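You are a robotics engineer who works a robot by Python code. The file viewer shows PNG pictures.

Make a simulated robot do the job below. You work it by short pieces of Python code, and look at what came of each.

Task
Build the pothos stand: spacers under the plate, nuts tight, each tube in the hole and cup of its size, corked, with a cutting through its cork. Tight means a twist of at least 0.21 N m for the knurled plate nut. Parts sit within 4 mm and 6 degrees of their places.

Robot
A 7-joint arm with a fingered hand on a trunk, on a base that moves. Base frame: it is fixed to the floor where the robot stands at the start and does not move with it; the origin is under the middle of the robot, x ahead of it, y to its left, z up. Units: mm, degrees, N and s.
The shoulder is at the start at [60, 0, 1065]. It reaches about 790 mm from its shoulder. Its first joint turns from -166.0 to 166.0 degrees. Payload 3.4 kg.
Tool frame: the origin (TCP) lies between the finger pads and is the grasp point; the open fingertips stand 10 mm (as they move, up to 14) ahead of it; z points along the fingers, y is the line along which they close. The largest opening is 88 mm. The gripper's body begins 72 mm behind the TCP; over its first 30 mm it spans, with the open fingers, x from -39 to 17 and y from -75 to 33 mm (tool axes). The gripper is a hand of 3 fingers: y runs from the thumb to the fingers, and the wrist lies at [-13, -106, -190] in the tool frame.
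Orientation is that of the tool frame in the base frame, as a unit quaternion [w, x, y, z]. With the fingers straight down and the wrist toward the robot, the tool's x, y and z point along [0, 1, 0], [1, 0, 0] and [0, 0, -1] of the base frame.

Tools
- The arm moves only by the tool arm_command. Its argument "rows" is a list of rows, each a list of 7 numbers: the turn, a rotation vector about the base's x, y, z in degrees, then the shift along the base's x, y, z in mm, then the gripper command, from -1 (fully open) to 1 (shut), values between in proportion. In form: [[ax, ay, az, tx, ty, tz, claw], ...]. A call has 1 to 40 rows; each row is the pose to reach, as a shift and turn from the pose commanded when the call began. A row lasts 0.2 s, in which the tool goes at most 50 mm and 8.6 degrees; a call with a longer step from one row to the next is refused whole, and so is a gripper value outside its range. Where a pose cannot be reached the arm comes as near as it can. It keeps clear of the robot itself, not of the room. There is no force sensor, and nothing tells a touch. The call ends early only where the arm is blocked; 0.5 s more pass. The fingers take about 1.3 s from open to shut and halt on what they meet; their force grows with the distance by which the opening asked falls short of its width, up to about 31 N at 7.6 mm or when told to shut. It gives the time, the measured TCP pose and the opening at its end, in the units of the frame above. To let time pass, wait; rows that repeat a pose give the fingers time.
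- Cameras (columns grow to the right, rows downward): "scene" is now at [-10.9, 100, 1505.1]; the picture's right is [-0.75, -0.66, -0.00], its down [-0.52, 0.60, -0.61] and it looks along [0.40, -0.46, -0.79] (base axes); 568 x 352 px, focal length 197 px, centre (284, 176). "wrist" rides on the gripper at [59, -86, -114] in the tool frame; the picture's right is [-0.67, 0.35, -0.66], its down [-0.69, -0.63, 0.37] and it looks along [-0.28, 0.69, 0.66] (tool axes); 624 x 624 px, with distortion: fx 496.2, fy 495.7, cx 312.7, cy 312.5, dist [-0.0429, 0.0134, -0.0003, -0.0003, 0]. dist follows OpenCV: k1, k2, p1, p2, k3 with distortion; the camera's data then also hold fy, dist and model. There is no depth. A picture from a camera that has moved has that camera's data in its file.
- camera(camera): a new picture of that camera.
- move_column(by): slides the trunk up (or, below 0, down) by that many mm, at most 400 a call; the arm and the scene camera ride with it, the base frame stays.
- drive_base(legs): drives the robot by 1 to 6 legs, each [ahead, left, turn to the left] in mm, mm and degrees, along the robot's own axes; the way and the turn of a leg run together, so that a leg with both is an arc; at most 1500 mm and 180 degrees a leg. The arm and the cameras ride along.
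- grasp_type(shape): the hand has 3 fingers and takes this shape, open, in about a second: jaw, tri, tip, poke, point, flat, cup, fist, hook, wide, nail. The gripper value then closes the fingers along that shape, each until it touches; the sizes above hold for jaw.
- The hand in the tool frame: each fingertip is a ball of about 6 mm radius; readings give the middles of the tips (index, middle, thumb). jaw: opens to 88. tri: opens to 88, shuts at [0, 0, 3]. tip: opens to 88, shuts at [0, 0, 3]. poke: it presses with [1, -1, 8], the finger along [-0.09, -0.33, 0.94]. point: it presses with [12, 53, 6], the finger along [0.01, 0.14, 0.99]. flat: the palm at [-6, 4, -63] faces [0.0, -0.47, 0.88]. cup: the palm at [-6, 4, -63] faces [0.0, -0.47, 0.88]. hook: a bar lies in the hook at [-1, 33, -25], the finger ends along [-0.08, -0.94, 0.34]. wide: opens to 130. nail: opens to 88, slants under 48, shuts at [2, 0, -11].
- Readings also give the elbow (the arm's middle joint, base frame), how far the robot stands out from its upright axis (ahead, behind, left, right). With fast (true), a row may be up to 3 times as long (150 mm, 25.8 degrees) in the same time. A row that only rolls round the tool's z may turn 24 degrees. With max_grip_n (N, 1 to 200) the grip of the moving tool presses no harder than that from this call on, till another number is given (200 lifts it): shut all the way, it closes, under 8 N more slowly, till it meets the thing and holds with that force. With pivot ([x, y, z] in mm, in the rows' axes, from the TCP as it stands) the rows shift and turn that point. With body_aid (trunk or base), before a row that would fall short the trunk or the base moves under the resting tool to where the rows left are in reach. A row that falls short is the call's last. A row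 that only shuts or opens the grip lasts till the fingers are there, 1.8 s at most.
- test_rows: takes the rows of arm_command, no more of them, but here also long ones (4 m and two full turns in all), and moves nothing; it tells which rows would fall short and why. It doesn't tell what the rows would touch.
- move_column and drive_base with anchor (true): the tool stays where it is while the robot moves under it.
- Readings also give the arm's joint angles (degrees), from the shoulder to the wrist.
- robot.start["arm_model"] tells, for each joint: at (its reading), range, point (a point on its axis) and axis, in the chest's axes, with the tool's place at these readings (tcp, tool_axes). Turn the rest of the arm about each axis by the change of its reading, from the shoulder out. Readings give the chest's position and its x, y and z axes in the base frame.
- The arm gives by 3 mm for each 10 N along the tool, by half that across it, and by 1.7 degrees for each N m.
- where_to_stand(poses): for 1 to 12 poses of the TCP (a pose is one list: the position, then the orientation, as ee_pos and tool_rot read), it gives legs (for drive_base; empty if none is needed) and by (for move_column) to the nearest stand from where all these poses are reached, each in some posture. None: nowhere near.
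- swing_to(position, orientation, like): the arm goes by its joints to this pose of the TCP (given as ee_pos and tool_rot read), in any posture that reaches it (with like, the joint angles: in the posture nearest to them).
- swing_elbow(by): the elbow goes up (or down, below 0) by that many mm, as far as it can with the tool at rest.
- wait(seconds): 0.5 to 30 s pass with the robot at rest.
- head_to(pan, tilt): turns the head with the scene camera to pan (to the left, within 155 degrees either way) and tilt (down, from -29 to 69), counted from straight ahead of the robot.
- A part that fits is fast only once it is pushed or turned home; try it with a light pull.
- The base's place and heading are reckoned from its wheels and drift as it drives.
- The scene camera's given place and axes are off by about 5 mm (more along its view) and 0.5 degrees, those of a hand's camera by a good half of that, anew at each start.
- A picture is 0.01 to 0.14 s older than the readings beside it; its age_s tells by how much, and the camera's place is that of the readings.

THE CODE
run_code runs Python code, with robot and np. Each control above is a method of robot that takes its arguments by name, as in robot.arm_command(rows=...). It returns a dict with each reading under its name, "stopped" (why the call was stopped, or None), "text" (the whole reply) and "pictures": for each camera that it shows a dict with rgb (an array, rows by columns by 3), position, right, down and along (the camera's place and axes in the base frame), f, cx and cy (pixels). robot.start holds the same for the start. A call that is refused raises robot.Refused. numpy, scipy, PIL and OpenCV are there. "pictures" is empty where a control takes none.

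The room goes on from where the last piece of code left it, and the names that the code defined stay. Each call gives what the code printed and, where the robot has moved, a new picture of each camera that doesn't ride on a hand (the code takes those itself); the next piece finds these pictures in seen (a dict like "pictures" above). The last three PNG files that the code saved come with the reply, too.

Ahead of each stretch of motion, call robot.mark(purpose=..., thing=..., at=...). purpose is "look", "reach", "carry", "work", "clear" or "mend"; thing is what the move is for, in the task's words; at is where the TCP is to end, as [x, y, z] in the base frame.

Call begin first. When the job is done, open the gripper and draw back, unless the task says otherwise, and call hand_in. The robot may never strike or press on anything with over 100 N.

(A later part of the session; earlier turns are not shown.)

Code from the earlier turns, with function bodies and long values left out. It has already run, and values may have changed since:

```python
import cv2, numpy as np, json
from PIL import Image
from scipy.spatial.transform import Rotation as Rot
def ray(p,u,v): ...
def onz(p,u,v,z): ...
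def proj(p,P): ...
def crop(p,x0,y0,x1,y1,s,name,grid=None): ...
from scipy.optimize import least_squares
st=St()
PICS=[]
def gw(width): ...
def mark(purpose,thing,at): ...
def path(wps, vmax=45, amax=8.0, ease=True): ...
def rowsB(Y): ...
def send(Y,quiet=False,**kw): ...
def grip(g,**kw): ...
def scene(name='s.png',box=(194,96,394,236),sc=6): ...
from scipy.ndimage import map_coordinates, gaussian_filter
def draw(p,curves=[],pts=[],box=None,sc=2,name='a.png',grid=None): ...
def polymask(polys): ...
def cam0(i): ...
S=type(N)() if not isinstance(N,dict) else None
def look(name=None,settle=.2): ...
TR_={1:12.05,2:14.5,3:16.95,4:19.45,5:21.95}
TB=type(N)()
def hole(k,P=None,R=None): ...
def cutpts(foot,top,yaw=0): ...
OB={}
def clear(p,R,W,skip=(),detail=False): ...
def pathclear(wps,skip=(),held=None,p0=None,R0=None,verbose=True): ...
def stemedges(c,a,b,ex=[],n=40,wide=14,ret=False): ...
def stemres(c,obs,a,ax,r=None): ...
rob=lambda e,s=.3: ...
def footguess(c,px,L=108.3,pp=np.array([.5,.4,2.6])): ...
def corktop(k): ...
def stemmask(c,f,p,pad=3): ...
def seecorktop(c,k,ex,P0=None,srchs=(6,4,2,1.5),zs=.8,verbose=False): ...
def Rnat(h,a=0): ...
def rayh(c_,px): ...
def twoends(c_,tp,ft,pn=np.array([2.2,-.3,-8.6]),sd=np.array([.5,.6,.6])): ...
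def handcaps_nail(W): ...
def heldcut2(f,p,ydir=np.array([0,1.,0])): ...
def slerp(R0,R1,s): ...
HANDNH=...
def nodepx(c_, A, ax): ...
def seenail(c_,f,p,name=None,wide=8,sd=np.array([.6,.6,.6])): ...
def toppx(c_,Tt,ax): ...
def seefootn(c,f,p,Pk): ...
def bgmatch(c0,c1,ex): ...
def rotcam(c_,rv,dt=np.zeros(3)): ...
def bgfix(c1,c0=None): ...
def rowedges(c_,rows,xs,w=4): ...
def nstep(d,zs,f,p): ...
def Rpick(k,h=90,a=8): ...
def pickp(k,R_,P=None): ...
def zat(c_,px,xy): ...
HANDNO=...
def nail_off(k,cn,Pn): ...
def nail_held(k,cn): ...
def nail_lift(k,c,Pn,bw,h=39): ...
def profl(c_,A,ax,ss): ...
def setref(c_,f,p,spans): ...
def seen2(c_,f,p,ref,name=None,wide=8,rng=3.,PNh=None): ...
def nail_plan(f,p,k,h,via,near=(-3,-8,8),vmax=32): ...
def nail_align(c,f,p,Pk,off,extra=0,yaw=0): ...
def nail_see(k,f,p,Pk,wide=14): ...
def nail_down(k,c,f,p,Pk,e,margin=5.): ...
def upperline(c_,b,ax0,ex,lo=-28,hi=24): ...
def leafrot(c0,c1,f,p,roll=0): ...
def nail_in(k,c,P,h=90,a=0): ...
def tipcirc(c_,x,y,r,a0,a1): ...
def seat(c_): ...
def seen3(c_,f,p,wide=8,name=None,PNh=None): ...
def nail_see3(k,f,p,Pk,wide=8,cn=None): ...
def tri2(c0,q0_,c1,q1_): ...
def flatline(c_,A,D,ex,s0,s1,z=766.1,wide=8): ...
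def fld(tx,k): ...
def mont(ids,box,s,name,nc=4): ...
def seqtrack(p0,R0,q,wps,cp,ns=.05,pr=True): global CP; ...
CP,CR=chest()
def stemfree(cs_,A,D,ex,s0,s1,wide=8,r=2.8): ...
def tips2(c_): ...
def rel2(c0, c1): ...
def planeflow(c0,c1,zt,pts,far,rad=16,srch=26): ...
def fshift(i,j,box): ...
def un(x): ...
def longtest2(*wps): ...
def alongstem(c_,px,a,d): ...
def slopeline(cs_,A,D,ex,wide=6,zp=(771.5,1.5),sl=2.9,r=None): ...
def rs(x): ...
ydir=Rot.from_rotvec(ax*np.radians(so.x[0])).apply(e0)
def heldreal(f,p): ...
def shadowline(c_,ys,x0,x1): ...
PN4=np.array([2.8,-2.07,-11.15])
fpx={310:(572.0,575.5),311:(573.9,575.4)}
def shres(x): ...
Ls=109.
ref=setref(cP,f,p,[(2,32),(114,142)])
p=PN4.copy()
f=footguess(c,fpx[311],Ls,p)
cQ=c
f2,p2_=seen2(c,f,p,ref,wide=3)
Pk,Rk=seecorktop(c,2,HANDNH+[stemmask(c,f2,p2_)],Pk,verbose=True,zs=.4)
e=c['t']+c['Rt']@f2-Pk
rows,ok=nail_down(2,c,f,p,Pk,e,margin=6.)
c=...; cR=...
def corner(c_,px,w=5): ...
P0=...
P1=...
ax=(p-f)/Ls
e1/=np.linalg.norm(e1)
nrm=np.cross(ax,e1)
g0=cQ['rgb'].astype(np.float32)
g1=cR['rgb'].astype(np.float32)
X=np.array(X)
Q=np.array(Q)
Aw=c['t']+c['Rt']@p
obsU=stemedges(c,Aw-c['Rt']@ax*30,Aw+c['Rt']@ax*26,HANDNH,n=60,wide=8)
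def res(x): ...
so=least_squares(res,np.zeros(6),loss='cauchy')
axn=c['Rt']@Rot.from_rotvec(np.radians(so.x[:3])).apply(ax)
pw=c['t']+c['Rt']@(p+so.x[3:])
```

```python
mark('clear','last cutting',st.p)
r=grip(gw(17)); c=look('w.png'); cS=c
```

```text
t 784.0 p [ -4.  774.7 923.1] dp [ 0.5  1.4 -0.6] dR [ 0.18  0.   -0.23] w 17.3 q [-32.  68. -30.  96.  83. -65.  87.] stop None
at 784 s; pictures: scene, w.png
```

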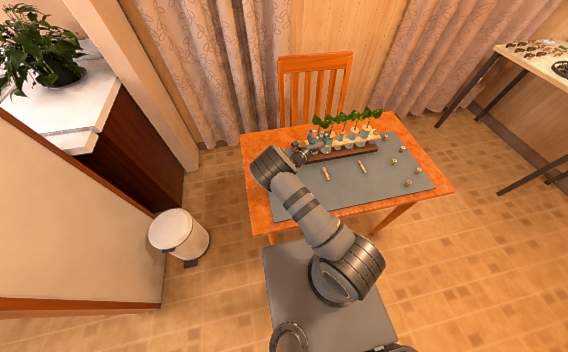

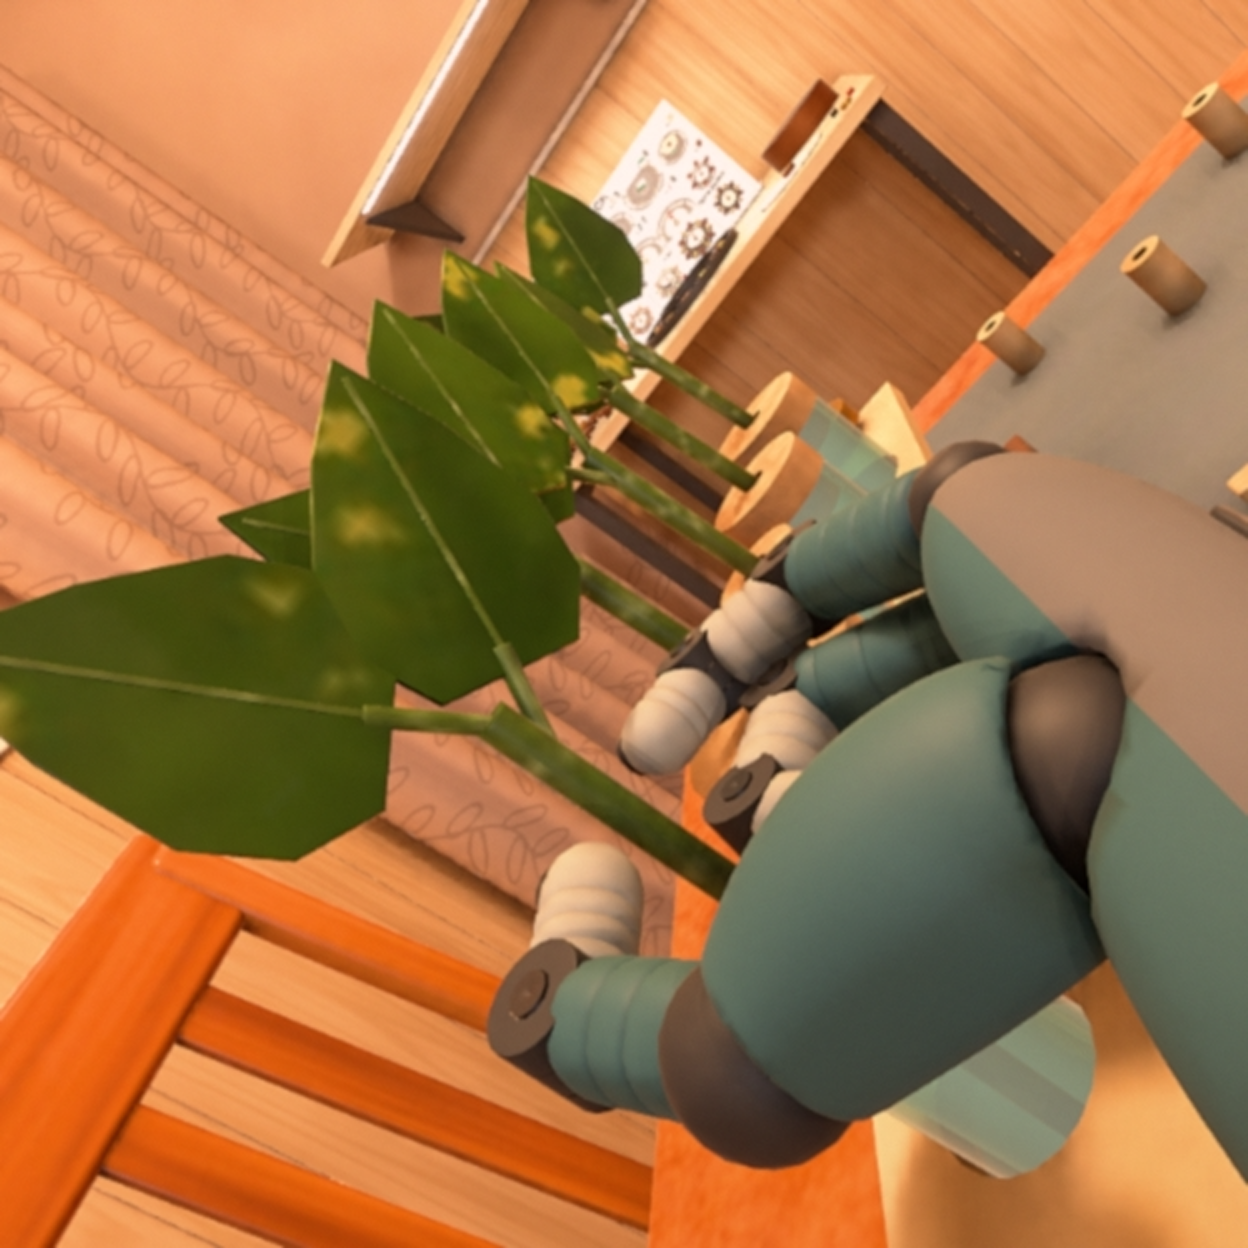

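```python
top2=alongstem(c,(247,358),Pk,np.array([0,0,1.])); print('top z',Pk[2]+top2[0],top2[1])
OB['pl2']=cutpts([Pk[0],Pk[1],797],[Pk[0],Pk[1],945],yaw=-23)
hv=np.array([np.cos(np.radians(71)),np.sin(np.radians(71)),0])
# points that I want to see at the end
PTS=np.array([[*hole(k)[:2],z] for k in (1,2,3,4,5) for z in (795,820,848,896,945)]+[[-67,765,855],[283,762,855],[-67,765,815],[283,762,815]])
Mh=polymask(HANDNO)
def vis(p_,R_):
    k=dict(c); Rr=R_@c['Rt'].T; k['position']=p_+Rr@(c['position']-c['t'])
    for a in ('right','down','along'): k[a]=Rr@c[a]
    q=proj(k,PTS); ok=(q.min(1)>8)&(q.max(1)<615)&((PTS-k['position'])@k['along']>50); qi=np.clip(q.round().astype(int),0,623); ok&=Mh[qi[:,1],qi[:,0]]==0
    ok&=~((q[:,0]>225)&(q[:,1]>440))&~((q[:,0]>330)&(q[:,1]>200)&(q[:,1]<420)); return ok.mean()
best=[]
for u_ in (-60,-20,20,60):
  for v_ in (560,600,640):
    for z_ in (880,920,960):
      for h_ in (60,75,90,105):
        for a_ in (0,-15,-30,-45):
            R_=Rnat(h_,a_); p_=np.array([u_,v_,z_*1.]); w_=np.linalg.norm(p_+R_@[-13,-106,-190]-CP-CR@[61,0,0])
            if w_<270: continue
            best.append((round(vis(p_,R_),2),round(-np.degrees(Rot.from_matrix(R_@st.R.T).magnitude())),u_,v_,z_,h_,a_,round(w_)))
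best.sort(reverse=True); print(best[:14]); print(sorted([b for b in best if b[0]>.85],key=lambda b:-b[1])[:10])
```

```text
top z 946.1972778825759 2.5913991901835556
[(np.float64(1.0), -56, -60, 640, 960, 75, -45, 295), (np.float64(0.97), -26, -60, 640, 880, 75, -15, 296), (np.float64(0.97), -41, -60, 640, 960, 75, -30, 271), (np.float64(0.97), -41, -60, 640, 920, 75, -30, 277), (np.float64(0.93), -41, -60, 640, 880, 75, -30, 288), (np.float64(0.93), -56, -60, 640, 920, 75, -45, 294), (np.float64(0.9), -12, -60, 600, 880, 75, 0, 292), (np.float64(0.9), -26, -20, 640, 880, 75, -15, 288), (np.float64(0.9), -28, -60, 640, 920, 60, -15, 328), (np.float64(0.9), -42, -60, 640, 960, 60, -30, 320), (np.float64(0.9), -56, -20, 640, 960, 75, -45, 288), (np.float64(0.86), -12, -60, 640, 880, 75, 0, 321), (np.float64(0.86), -26, -60, 640, 920, 75, -15, 278), (np.float64(0.86), -42, -60, 640, 920, 60, -30, 325)]
[(np.float64(0.9), -12, -60, 600, 880, 75, 0, 292), (np.float64(0.86), -12, -60, 640, 880, 75, 0, 321), (np.float64(0.97), -26, -60, 640, 880, 75, -15, 296), (np.float64(0.9), -26, -20, 640, 880, 75, -15, 288), (np.float64(0.86), -26, -60, 640, 920, 75, -15, 278), (np.float64(0.9), -28, -60, 640, 920, 60, -15, 328), (np.float64(0.97), -41, -60, 640, 960, 75, -30, 271), (np.float64(0.97), -41, -60, 640, 920, 75, -30, 277), (np.float64(0.93), -41, -60, 640, 880, 75, -30, 288), (np.float64(0.9), -42, -60, 640, 960, 60, -30, 320)]
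at 784 s; pictures: none, as the robot has not moved
```

```python
pe=np.array([-66,632,915.]); Re=Rnat(73,-20); print(vis(pe,Re))
wps=[(st.p-hv*28+[0,0,1],st.R,gw(18)),(st.p-hv*65+[0,0,1],slerp(st.R,Re,.15),gw(30)),(pe,Re,-1.)]
d=pathclear(wps); print(pathclear(wps,skip=('k2','pl2')),clear(pe,Re,88,(),True)); Y=path(wps,vmax=26,amax=7); print(Y.round(1)); tx=robot.test_rows(rows=rowsB(Y))['text']; print(tx[:40])
```

```text
0.9655172413793104
hand (4.4, 'pl2', 'ttip', [-7.0, 765.0, 924.0]) | held None
hand (19.5, 'k5', 'mprox', [-7.0, 765.0, 924.0]) | held None
19.5 (119.3, 'plate', 'ttip')
[[ 0.000e+00  0.000e+00  0.000e+00 -4.100e+00 -1.180e+01  6.000e-01
   6.000e-01]
 [-4.000e-01  1.000e-01  0.000e+00 -1.210e+01 -3.540e+01  1.000e+00
   6.000e-01]
 [-4.100e+00  7.000e-01  4.000e-01 -2.020e+01 -5.900e+01  1.000e+00
   3.000e-01]
 [-8.900e+00  1.400e+00  9.000e-01 -2.990e+01 -8.200e+01  3.000e-01
   1.000e-01]
 [-1.520e+01  2.500e+00  1.500e+00 -4.030e+01 -1.041e+02 -1.800e+00
  -2.000e-01]
 [-2.180e+01  3.500e+00  2.200e+00 -5.000e+01 -1.223e+02 -4.700e+00
  -6.000e-01]
 [-2.840e+01  4.600e+00  2.800e+00 -5.890e+01 -1.373e+02 -7.700e+00
  -9.000e-01]
 [-3.040e+01  4.900e+00  3.000e+00 -6.150e+01 -1.413e+02 -8.700e+00
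  -1.000e+00]]
every row is in reach
fingertips at the
at 784 s; pictures: scene
```

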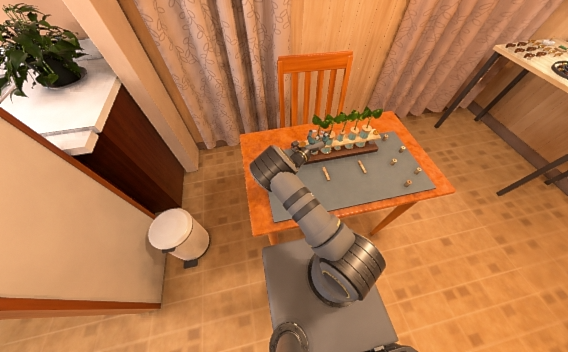

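```python
Y[:2,6]=st.g
mark('clear','pothos stand',pe)
r=send(Y); c=look('w.png'); cF=c
sc_=scene('s.png',(270,95,430,200),8)
```

```text
t 786.9 p [-65.3 633.5 911.7] dp [ 0.7  1.5 -3.3] dR [ 0.08  0.04 -0.21] w 83.9 q [-47.  37. -26. 136.  86. -58.  69.] stop None
at 787 s; pictures: scene, w.png, s.png
```

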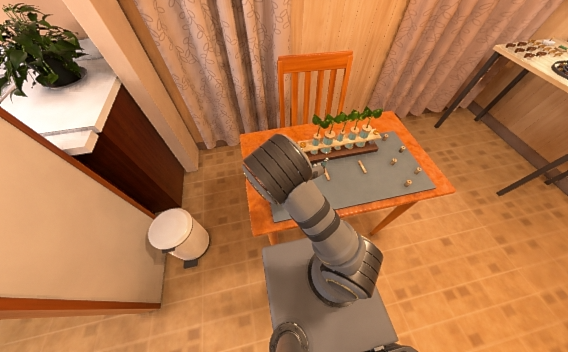

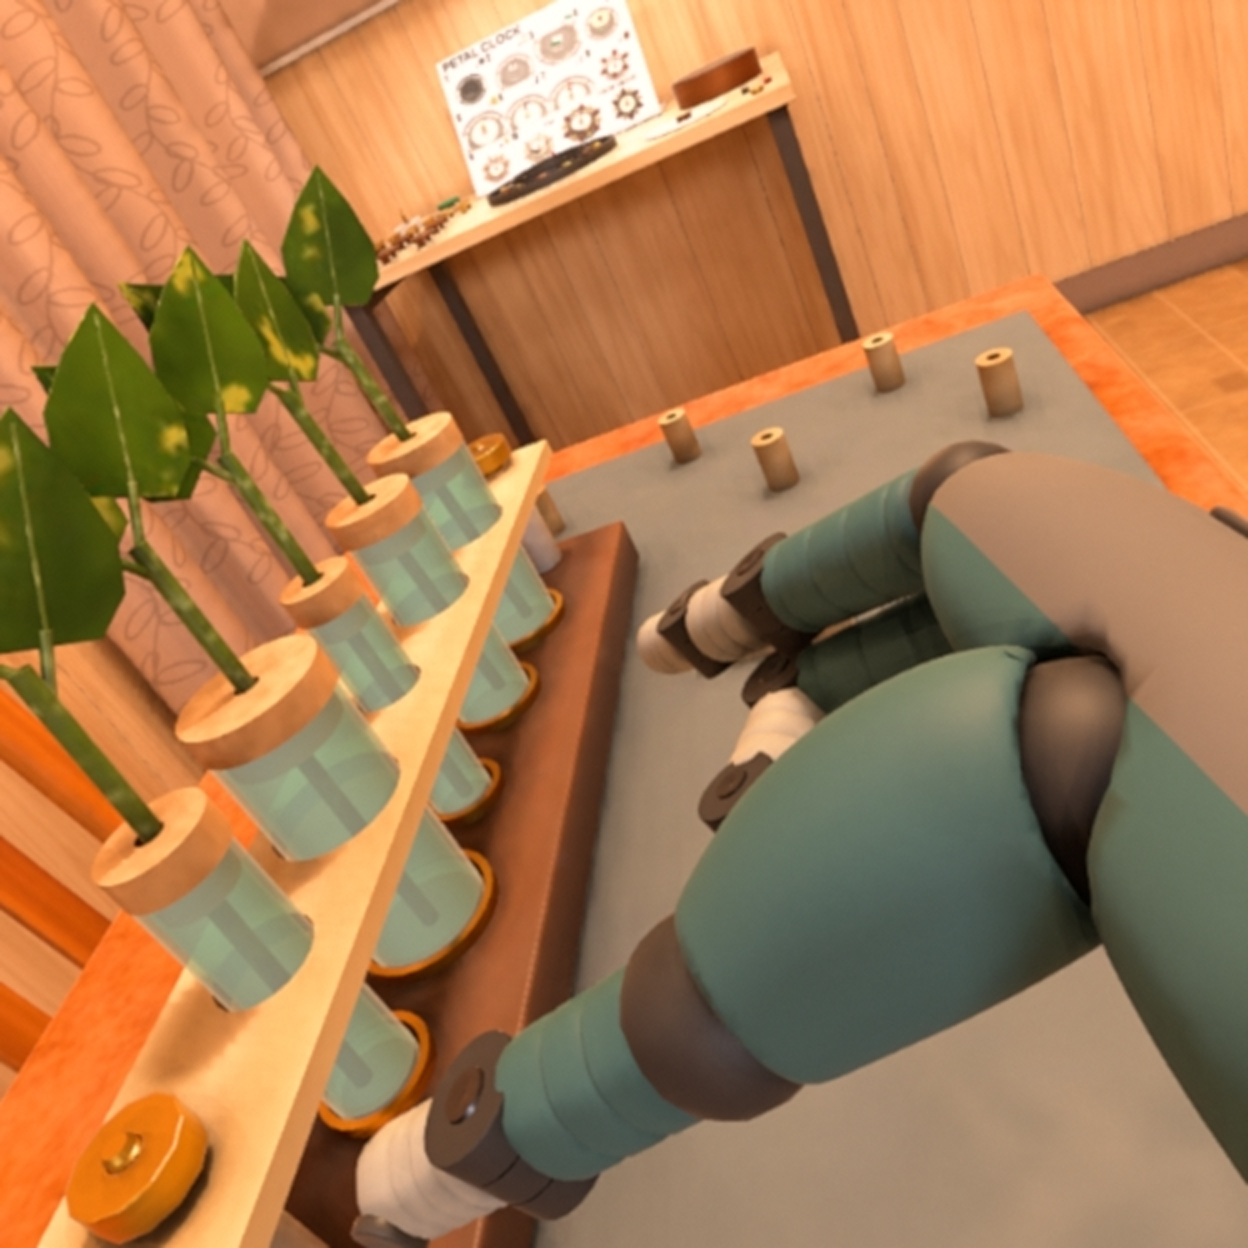

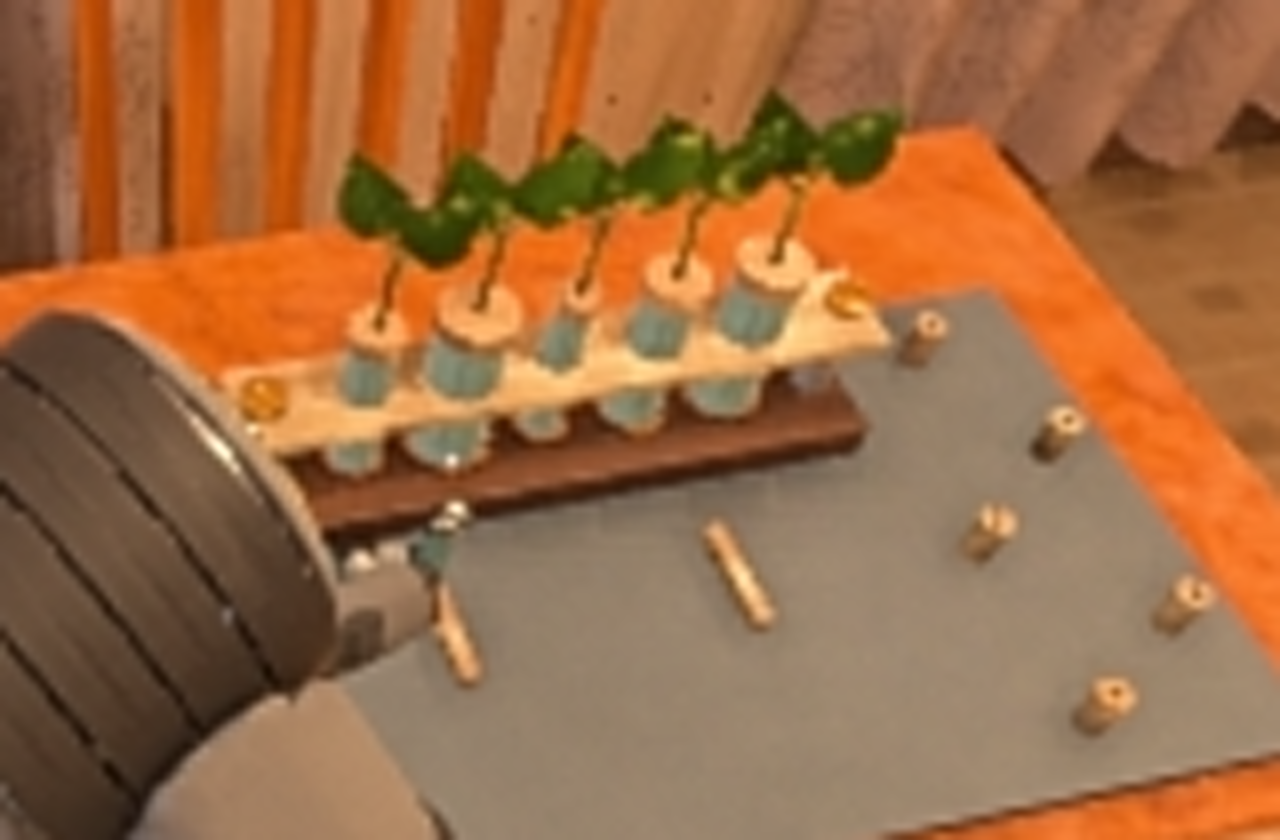

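```python
for k in (2,5,1,3,4):
    try:
        Pk_,Rk_=seecorktop(cF,k,[],corktop(k)+[-1.5,-.5,0],verbose=False,zs=1.5); print(k,'cork',(Pk_-corktop(k)).round(1),'tilt',np.degrees(Rk_[:2,2]).round(1),end=' | ')
    except Exception as e_: print(k,'ERR',e_); Pk_=corktop(k)
    # stem tilt from the last wrist picture and the scene picture
    obs=stemedges(cF,Pk_+[0,0,4],Pk_+[0,0,34],[],n=40,wide=8)
    o=cF['position']; n_=np.cross([0,0,1.],Pk_-o); n_/=np.linalg.norm(n_)
    so=least_squares(lambda x:rob(stemres(cF,obs,Pk_+n_*x[0],(np.array([0,0,1.])+n_*x[1])/np.sqrt(1+x[1]**2),2.8)),[0,0.]); print('stem off',so.x[0].round(1),'tilt across view',np.degrees(so.x[1]).round(1))
for k,px in ((2,(180,537)),(5,(213,456))): print(k,'foot at z797',(onz(cF,*px,797)-[*hole(k)[:2],797]-[-2,-1,0]).round(1))
crop(cF,0,180,330,624,3,'a.png')
r=robot.camera(camera='scene'); Image.fromarray(cv2.resize(r['pictures']['scene']['rgb'],None,fx=2,fy=2,interpolation=cv2.INTER_CUBIC)).save('s.png')
```

```text
2 cork [-1.8  1.4  0.6] tilt [-0.1 -0.3] | stem off -0.8 tilt across view -2.7
5 cork [-2.6  0.4  1. ] tilt [-0.1  0.1] | stem off 0.1 tilt across view -0.1
1 cork [ 1.2  4.4 -0.5] tilt [-0.4  0.1] | stem off -0.1 tilt across view 1.3
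3 cork [-2.   2.4  0.5] tilt [-0.4 -0.2] | stem off 1.3 tilt across view 3.9
4 cork [-3.2  1.6  0.7] tilt [-0.3 -0.2] | stem off 1.3 tilt across view 6.1
2 foot at z797 [-4.  3.  0.]
5 foot at z797 [-4.7 -2.2  0. ]
at 787 s; pictures: a.png, s.png
```

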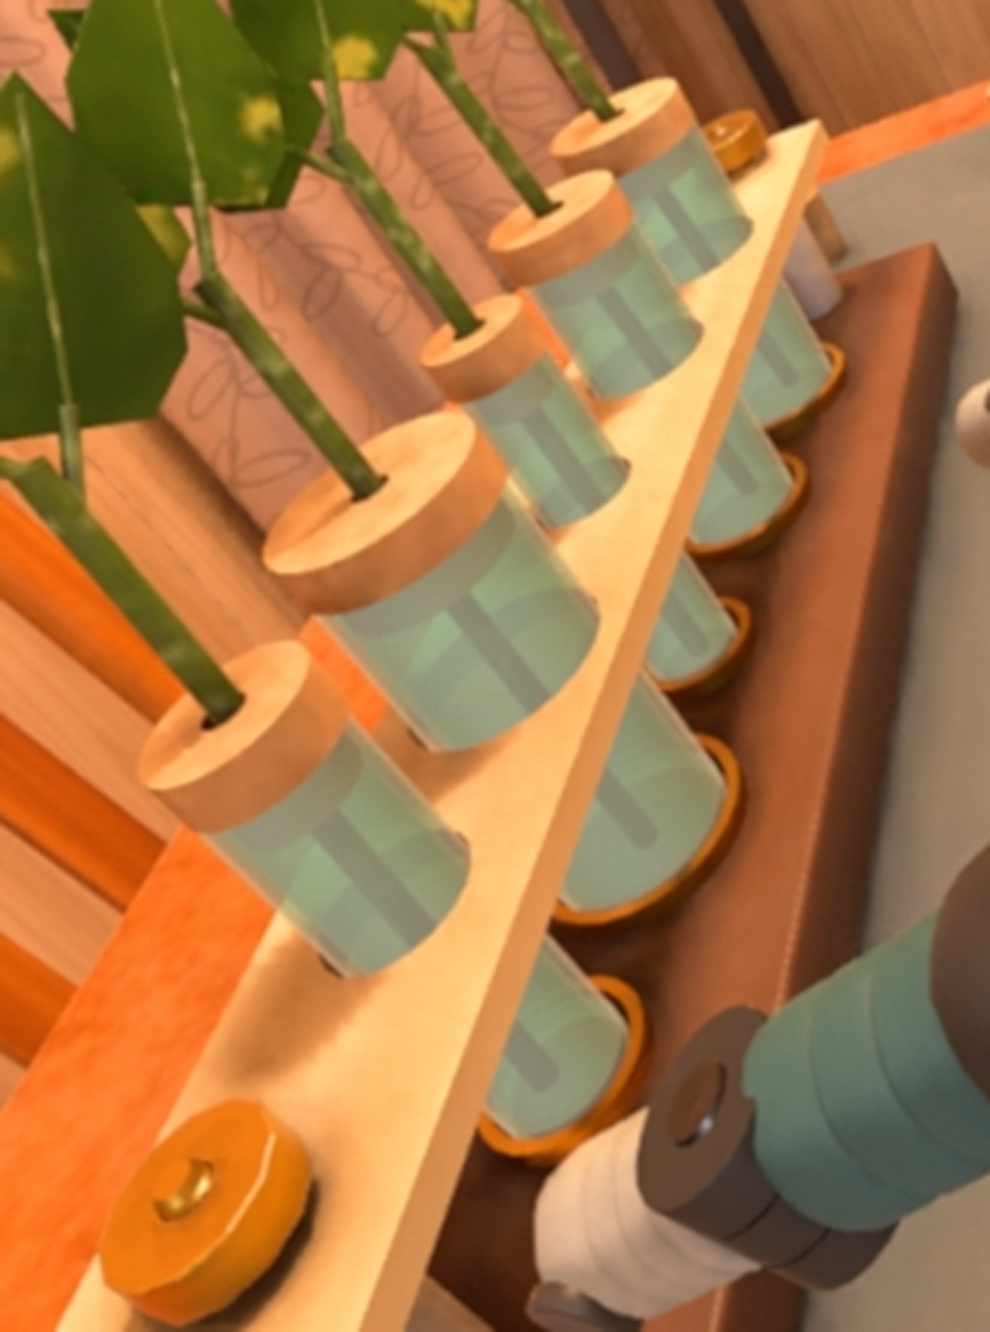

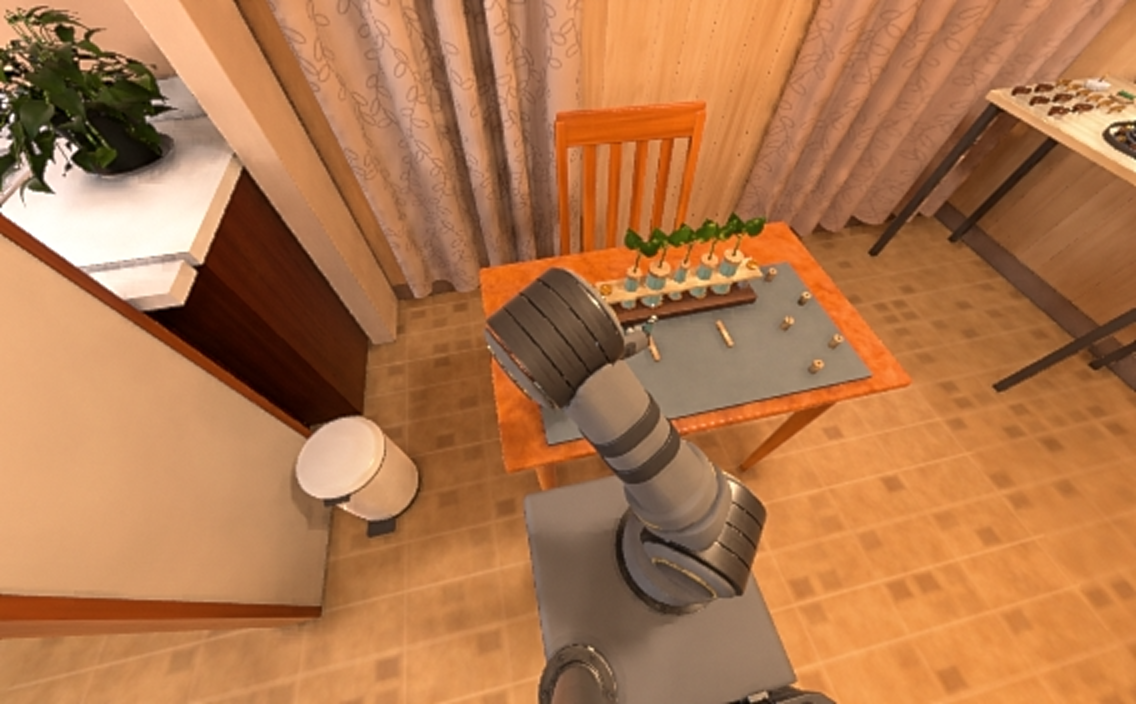

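```python
Mz={4:((167.5,171.5),(203,218),(262.7,306.5)),3:((143,194),(182,250),(248.5,342.5)),1:((112,229),(155,289),(231,395)),5:((68,274),(122,342),(214.3,458.3)),2:((8,337),(74,416),(180,538))}
o=cF['position']; dots=[]
for k,(tp_,hp_,fp_) in Mz.items():
    Pk_,_=seecorktop(cF,k,[],corktop(k)+[-1.5,1,.5],verbose=False,zs=.5); n_=np.cross([0,0,1.],Pk_-o); n_/=np.linalg.norm(n_); w_=np.cross(n_,[0,0,1.]); out=[]
    for px in (tp_,hp_,fp_):
        _,d=ray(cF,*px); X=o+d*((Pk_-o)@w_)/(d@w_); out.append(((X-Pk_)@n_,X[2]))
    out=np.array(out); print(k,'across (top,hole,foot)',out[:,0].round(1),'z',out[:,1].round(1),'tilt',np.degrees(np.arctan((out[0,0]-out[2,0])/(out[0,1]-out[2,1]))).round(1))
    dots.append(np.linspace([*Pk_[:2],797],[*Pk_[:2],945],20))
draw(cF,dots,box=(0,150,300,570),sc=3,name='a.png')
# the other direction, from the scene camera
ims=[scene(None) for _ in range(6)]; avg=dict(ims[0]); avg['rgb']=np.mean([i_['rgb'] for i_ in ims],0).astype(np.uint8)
for k in (2,5,1,3,4):
    Pk_=corktop(k); I=avg['rgb'].astype(float); G=np.clip(I[...,1]/(I[...,0]+5)-.55,0,None)*0+(255-I[...,0]); zs=np.array([906,912,918,924,930.]); offs=[]
    for z in zs:
        us=np.arange(-9,16,.25); Q=proj(avg,np.c_[Pk_[0]+us,np.full(len(us),Pk_[1]+3),np.full(len(us),z)]); v=map_coordinates(G,[Q[:,1],Q[:,0]],order=3); offs.append(us[gaussian_filter(v,4).argmax()])
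    print(k,np.round(offs,1),'tilt along the stand',np.degrees(np.polyfit(zs,offs,1)[0]).round(1))
```

```text
4 across (top,hole,foot) [ 6.5  0.7 -5.6] z [944.1 896.8 794.8] tilt 4.6
3 across (top,hole,foot) [ 3.   0.8 -4.8] z [945.9 896.2 796.6] tilt 3.0
1 across (top,hole,foot) [ 1.3  0.6 -0.6] z [944.4 896.4 791.8] tilt 0.7
5 across (top,hole,foot) [0.5 0.2 0.4] z [945.5 897.  790.4] tilt 0.0
2 across (top,hole,foot) [-2.6 -0.2  4.1] z [945.5 896.6 794.6] tilt -2.5
2 [6.2 8.5 7.8 7.2 7.5] tilt along the stand 1.2
5 [5.2 4.2 5.8 6.2 6.5] tilt along the stand 4.3
1 [4.2 5.  4.5 5.8 5.2] tilt along the stand 2.6
3 [2.  2.2 1.  2.2 1. ] tilt along the stand -1.9
4 [2.  0.5 0.5 1.  0.2] tilt along the stand -2.9
at 787 s; pictures: a.png
```

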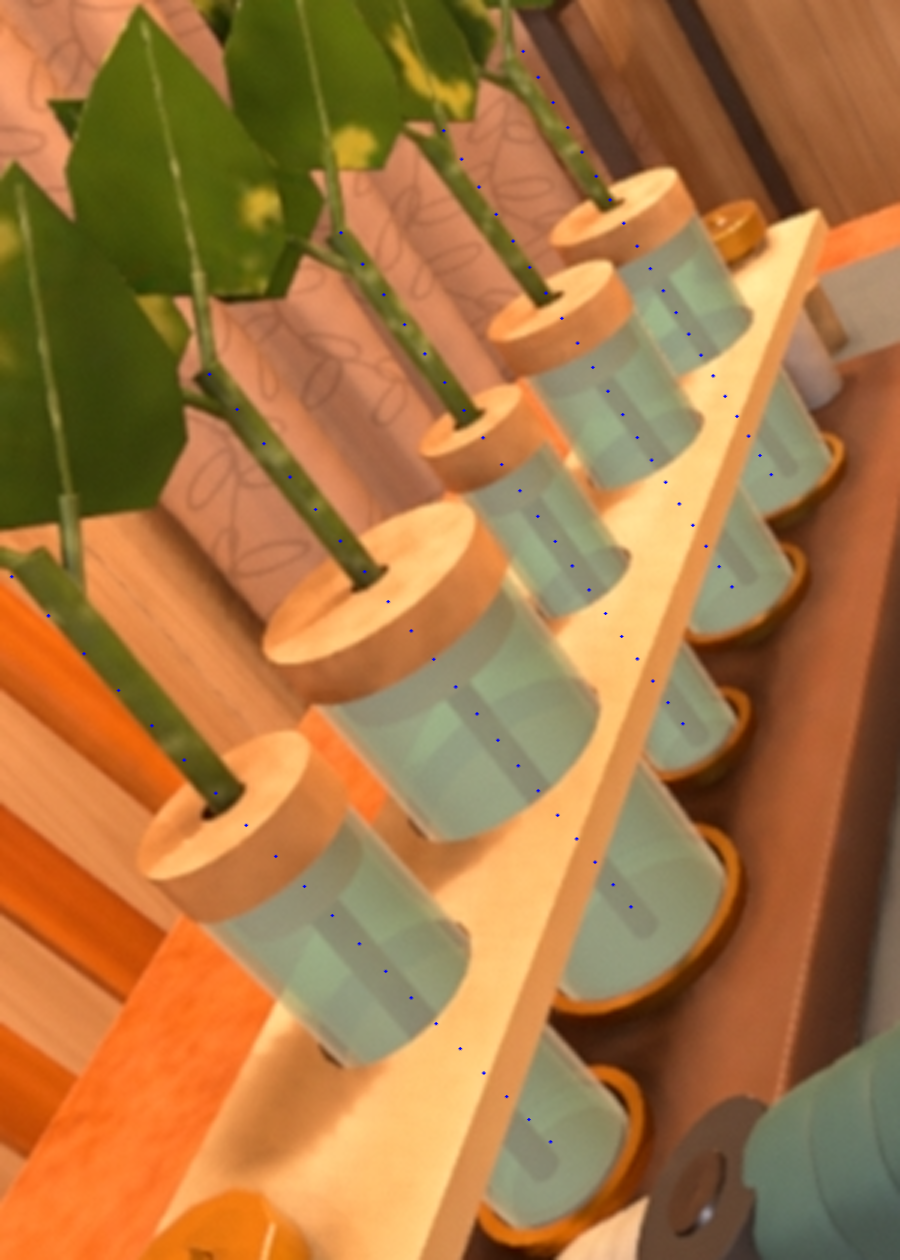

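```python
def axcrop(i,k,sz=150,sc=2):
    c_=cam0(i); P_=corktop(k); X=np.linspace([*P_[:2],797],[*P_[:2],1000],22)
    if ((X-c_['position'])@c_['along']).min()<40: return None
    q=proj(c_,X); m=proj(c_,P_+[0,0,25])[0]
    if m.min()<10 or m.max()>614: return None
    rng=np.linalg.norm(P_-c_['position']); h=int(496*85/rng); im=cv2.copyMakeBorder(c_['rgb'],400,400,400,400,0); x0,y0=int(m[0])-h,int(m[1])-h; s_=300/(2*h)
    im=np.ascontiguousarray(cv2.resize(im[y0+400:y0+400+2*h,x0+400:x0+400+2*h],(300,300),interpolation=cv2.INTER_CUBIC))
    for a in q: cv2.circle(im,(int((a[0]-x0+.5)*s_),int((a[1]-y0+.5)*s_)),1,(0,0,255),-1)
    d=P_-c_['position']; cv2.putText(im,'%d h%d'%(i,np.degrees(np.arctan2(d[1],d[0]))),(5,18),0,.6,(0,255,255),2); return im
ims=[x for x in (axcrop(i,4) for i in [233,234,235,236,238,240,241,247,252,253,254,255,259,260,264,266,267,271,272,277,278,279,282,283,284,286,287,296,310,314,316]) if x is not None]
while len(ims)%6: ims.append(np.zeros_like(ims[0]))
Image.fromarray(np.vstack([np.hstack(ims[k:k+6]) for k in range(0,len(ims),6)])).save('m.png'); print(len(PICS))
```

```text
317
at 787 s; pictures: m.png
```

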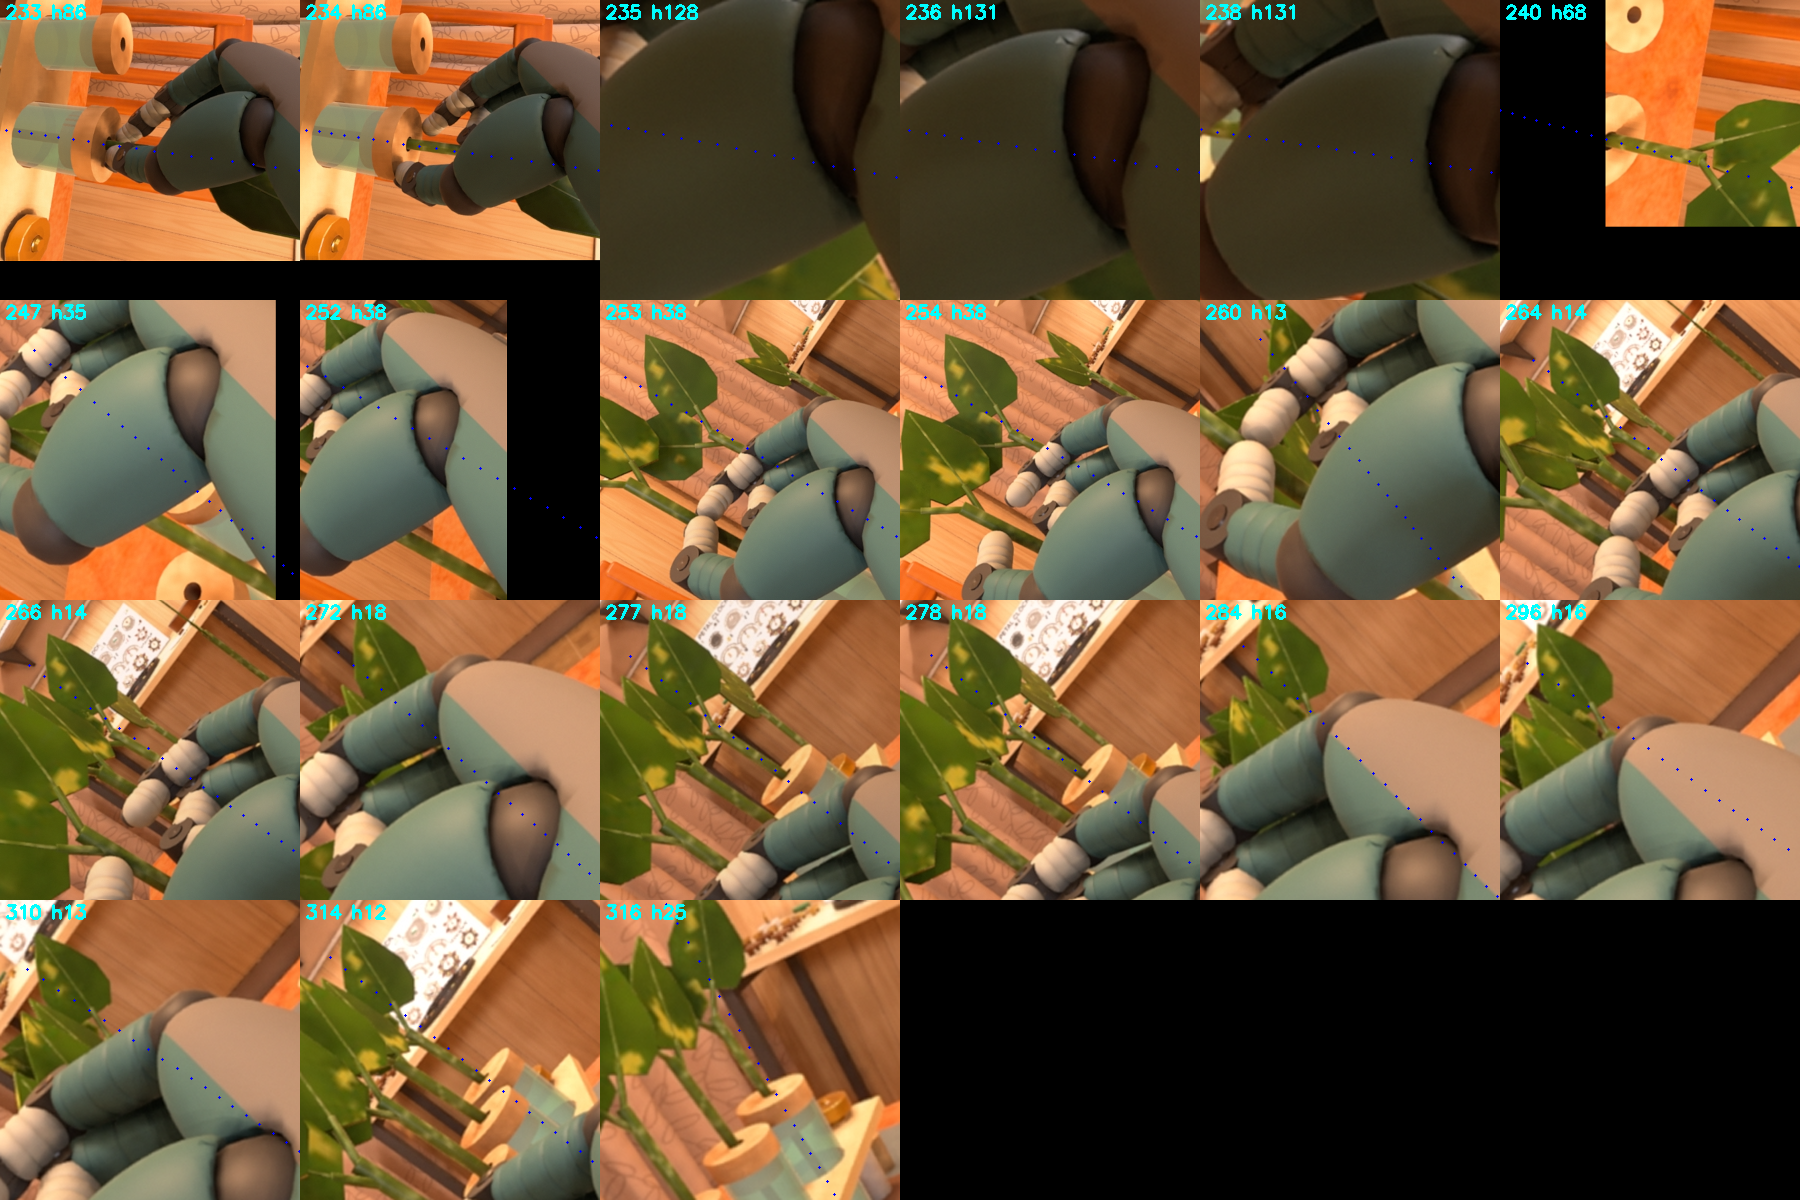

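```python
ims=[look(None,0) for _ in range(5)]; cF2=dict(ims[-1]); AV=np.mean([i_['rgb'].astype(float) for i_ in ims],0); print(st.r['clock'],[i_['i'] for i_ in ims])
def zoom(im,px,h=18,s=10,con=True):
    x,y=int(round(px[0])),int(round(px[1])); im=cv2.copyMakeBorder(im,40,40,40,40,cv2.BORDER_REPLICATE); z=cv2.resize(im[y-h+40:y+h+40,x-h+40:x+h+40].astype(np.float32),None,fx=s,fy=s,interpolation=cv2.INTER_CUBIC)
    if con: m=np.median(z.reshape(-1,3),0); z=(z-m)*3+140
    z=np.ascontiguousarray(np.clip(z,0,255).astype(np.uint8)); cv2.drawMarker(z,(int((px[0]-x+h+.5)*s),int((px[1]-y+h+.5)*s)),(255,0,255),0,8,1); return z
Image.fromarray(np.vstack([np.hstack([zoom(AV,Mz[k][j],con=j==2) for k in (2,5,1,3,4)]) for j in (0,1,2)])).save('m.png')
```

```text
786.9 [317, 318, 319, 320, 321]
at 787 s; pictures: m.png
```

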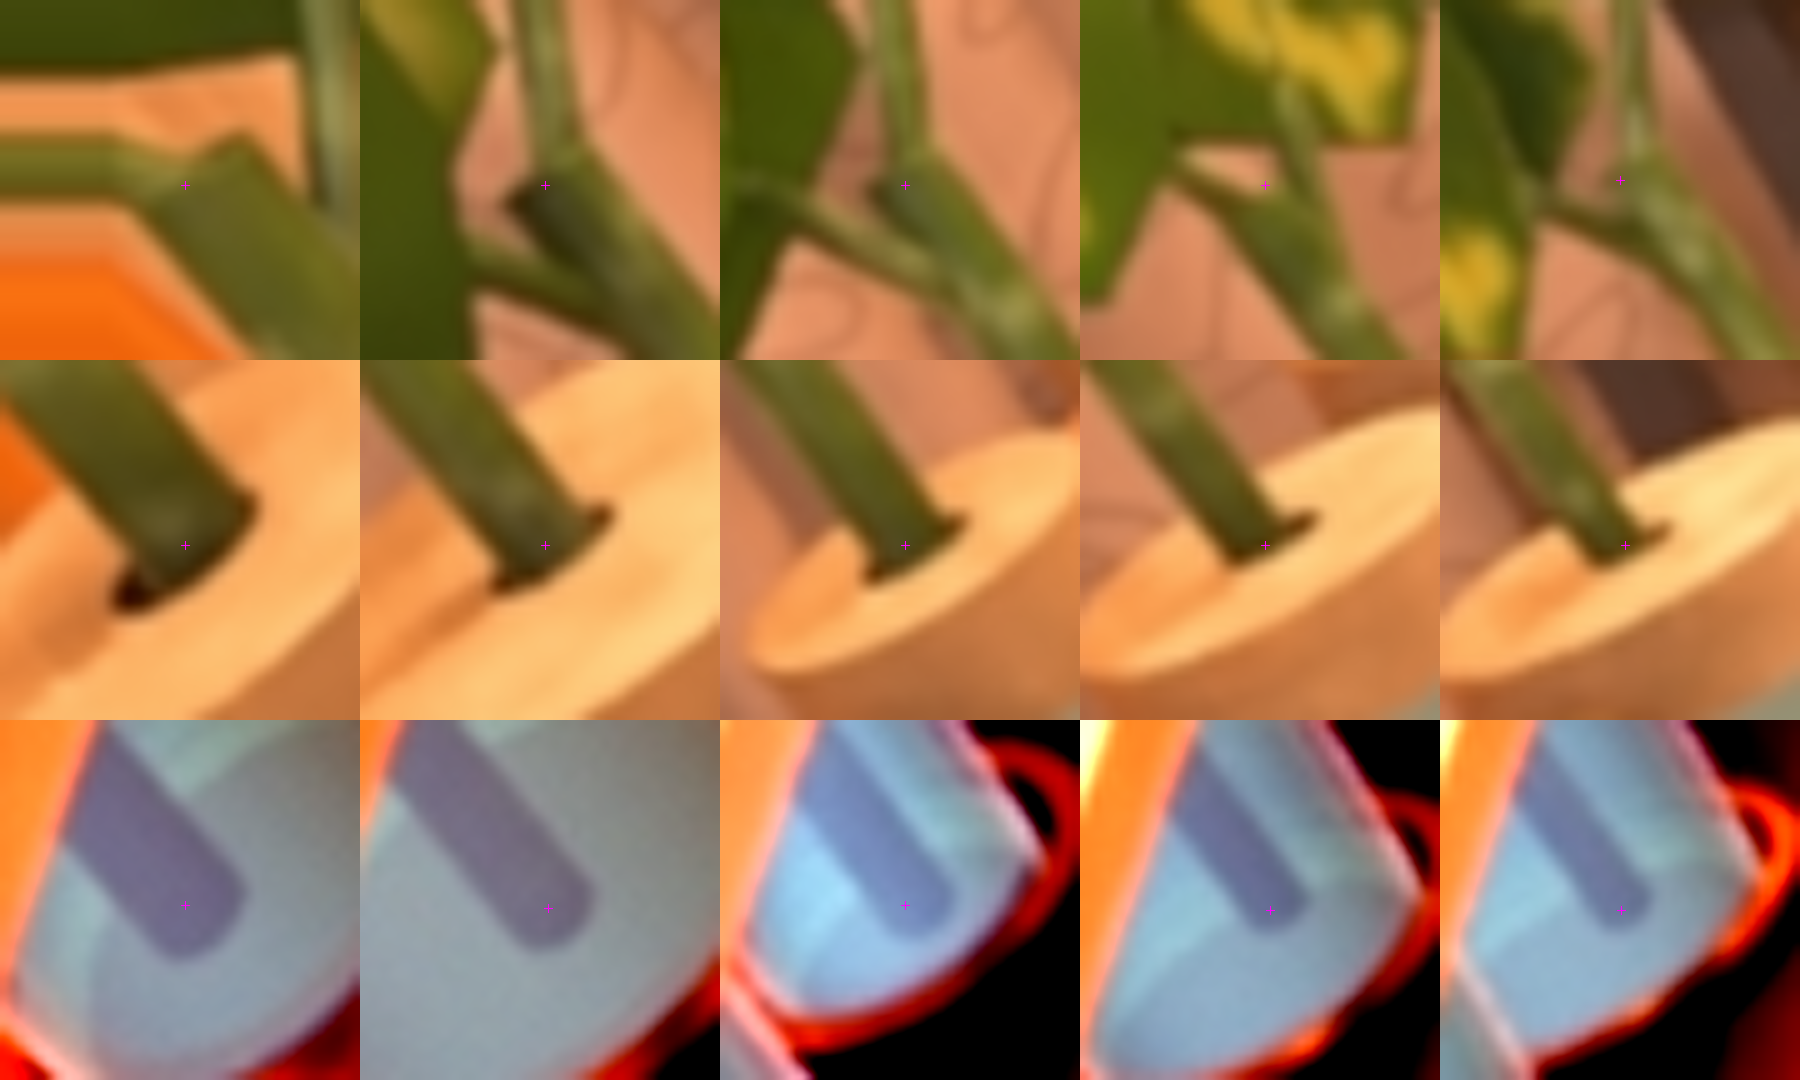

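```python
print({k:v for k,v in vars(TB).items() if not k.startswith('_')} if hasattr(TB,'__dict__') else TB); print(TR_); print({k:np.round(v,1) if isinstance(v,(np.ndarray,float)) else type(v) for k,v in vars(S).items() if not k.startswith('_')}); print(OB['base'][:,2].max(),OB['t2'][:,2].min(),OB['t2'][:,2].max())
z=cv2.resize(AV[290:580,150:300].astype(np.float32),None,fx=5,fy=5,interpolation=cv2.INTER_CUBIC); z=np.clip((z-np.array([150,160,130]))*3+128,0,255).astype(np.uint8); z2=np.clip(cv2.resize(AV[290:580,150:300].astype(np.float32),None,fx=5,fy=5,interpolation=cv2.INTER_CUBIC),0,255).astype(np.uint8)
Image.fromarray(np.hstack([z,z2])).save('m.png')
```

```text
{'r': 16.95, 'ids': (0, 1, 2), 'ch': 0.0}
{1: 12.05, 2: 14.5, 3: 16.95, 4: 19.45, 5: 21.95}
{'skip': <class 'set'>, 'rods': <class 'list'>, 'P': array([107.8, 763.3, 848.3]), 'R': array([[ 1.,  0.,  0.],
       [-0.,  1., -0.],
       [-0.,  0.,  1.]]), 'placed': <class 'dict'>, 'masks': <class 'function'>, 'corked': <class 'dict'>}
790.5 848.0 885.0
at 787 s; pictures: m.png
```

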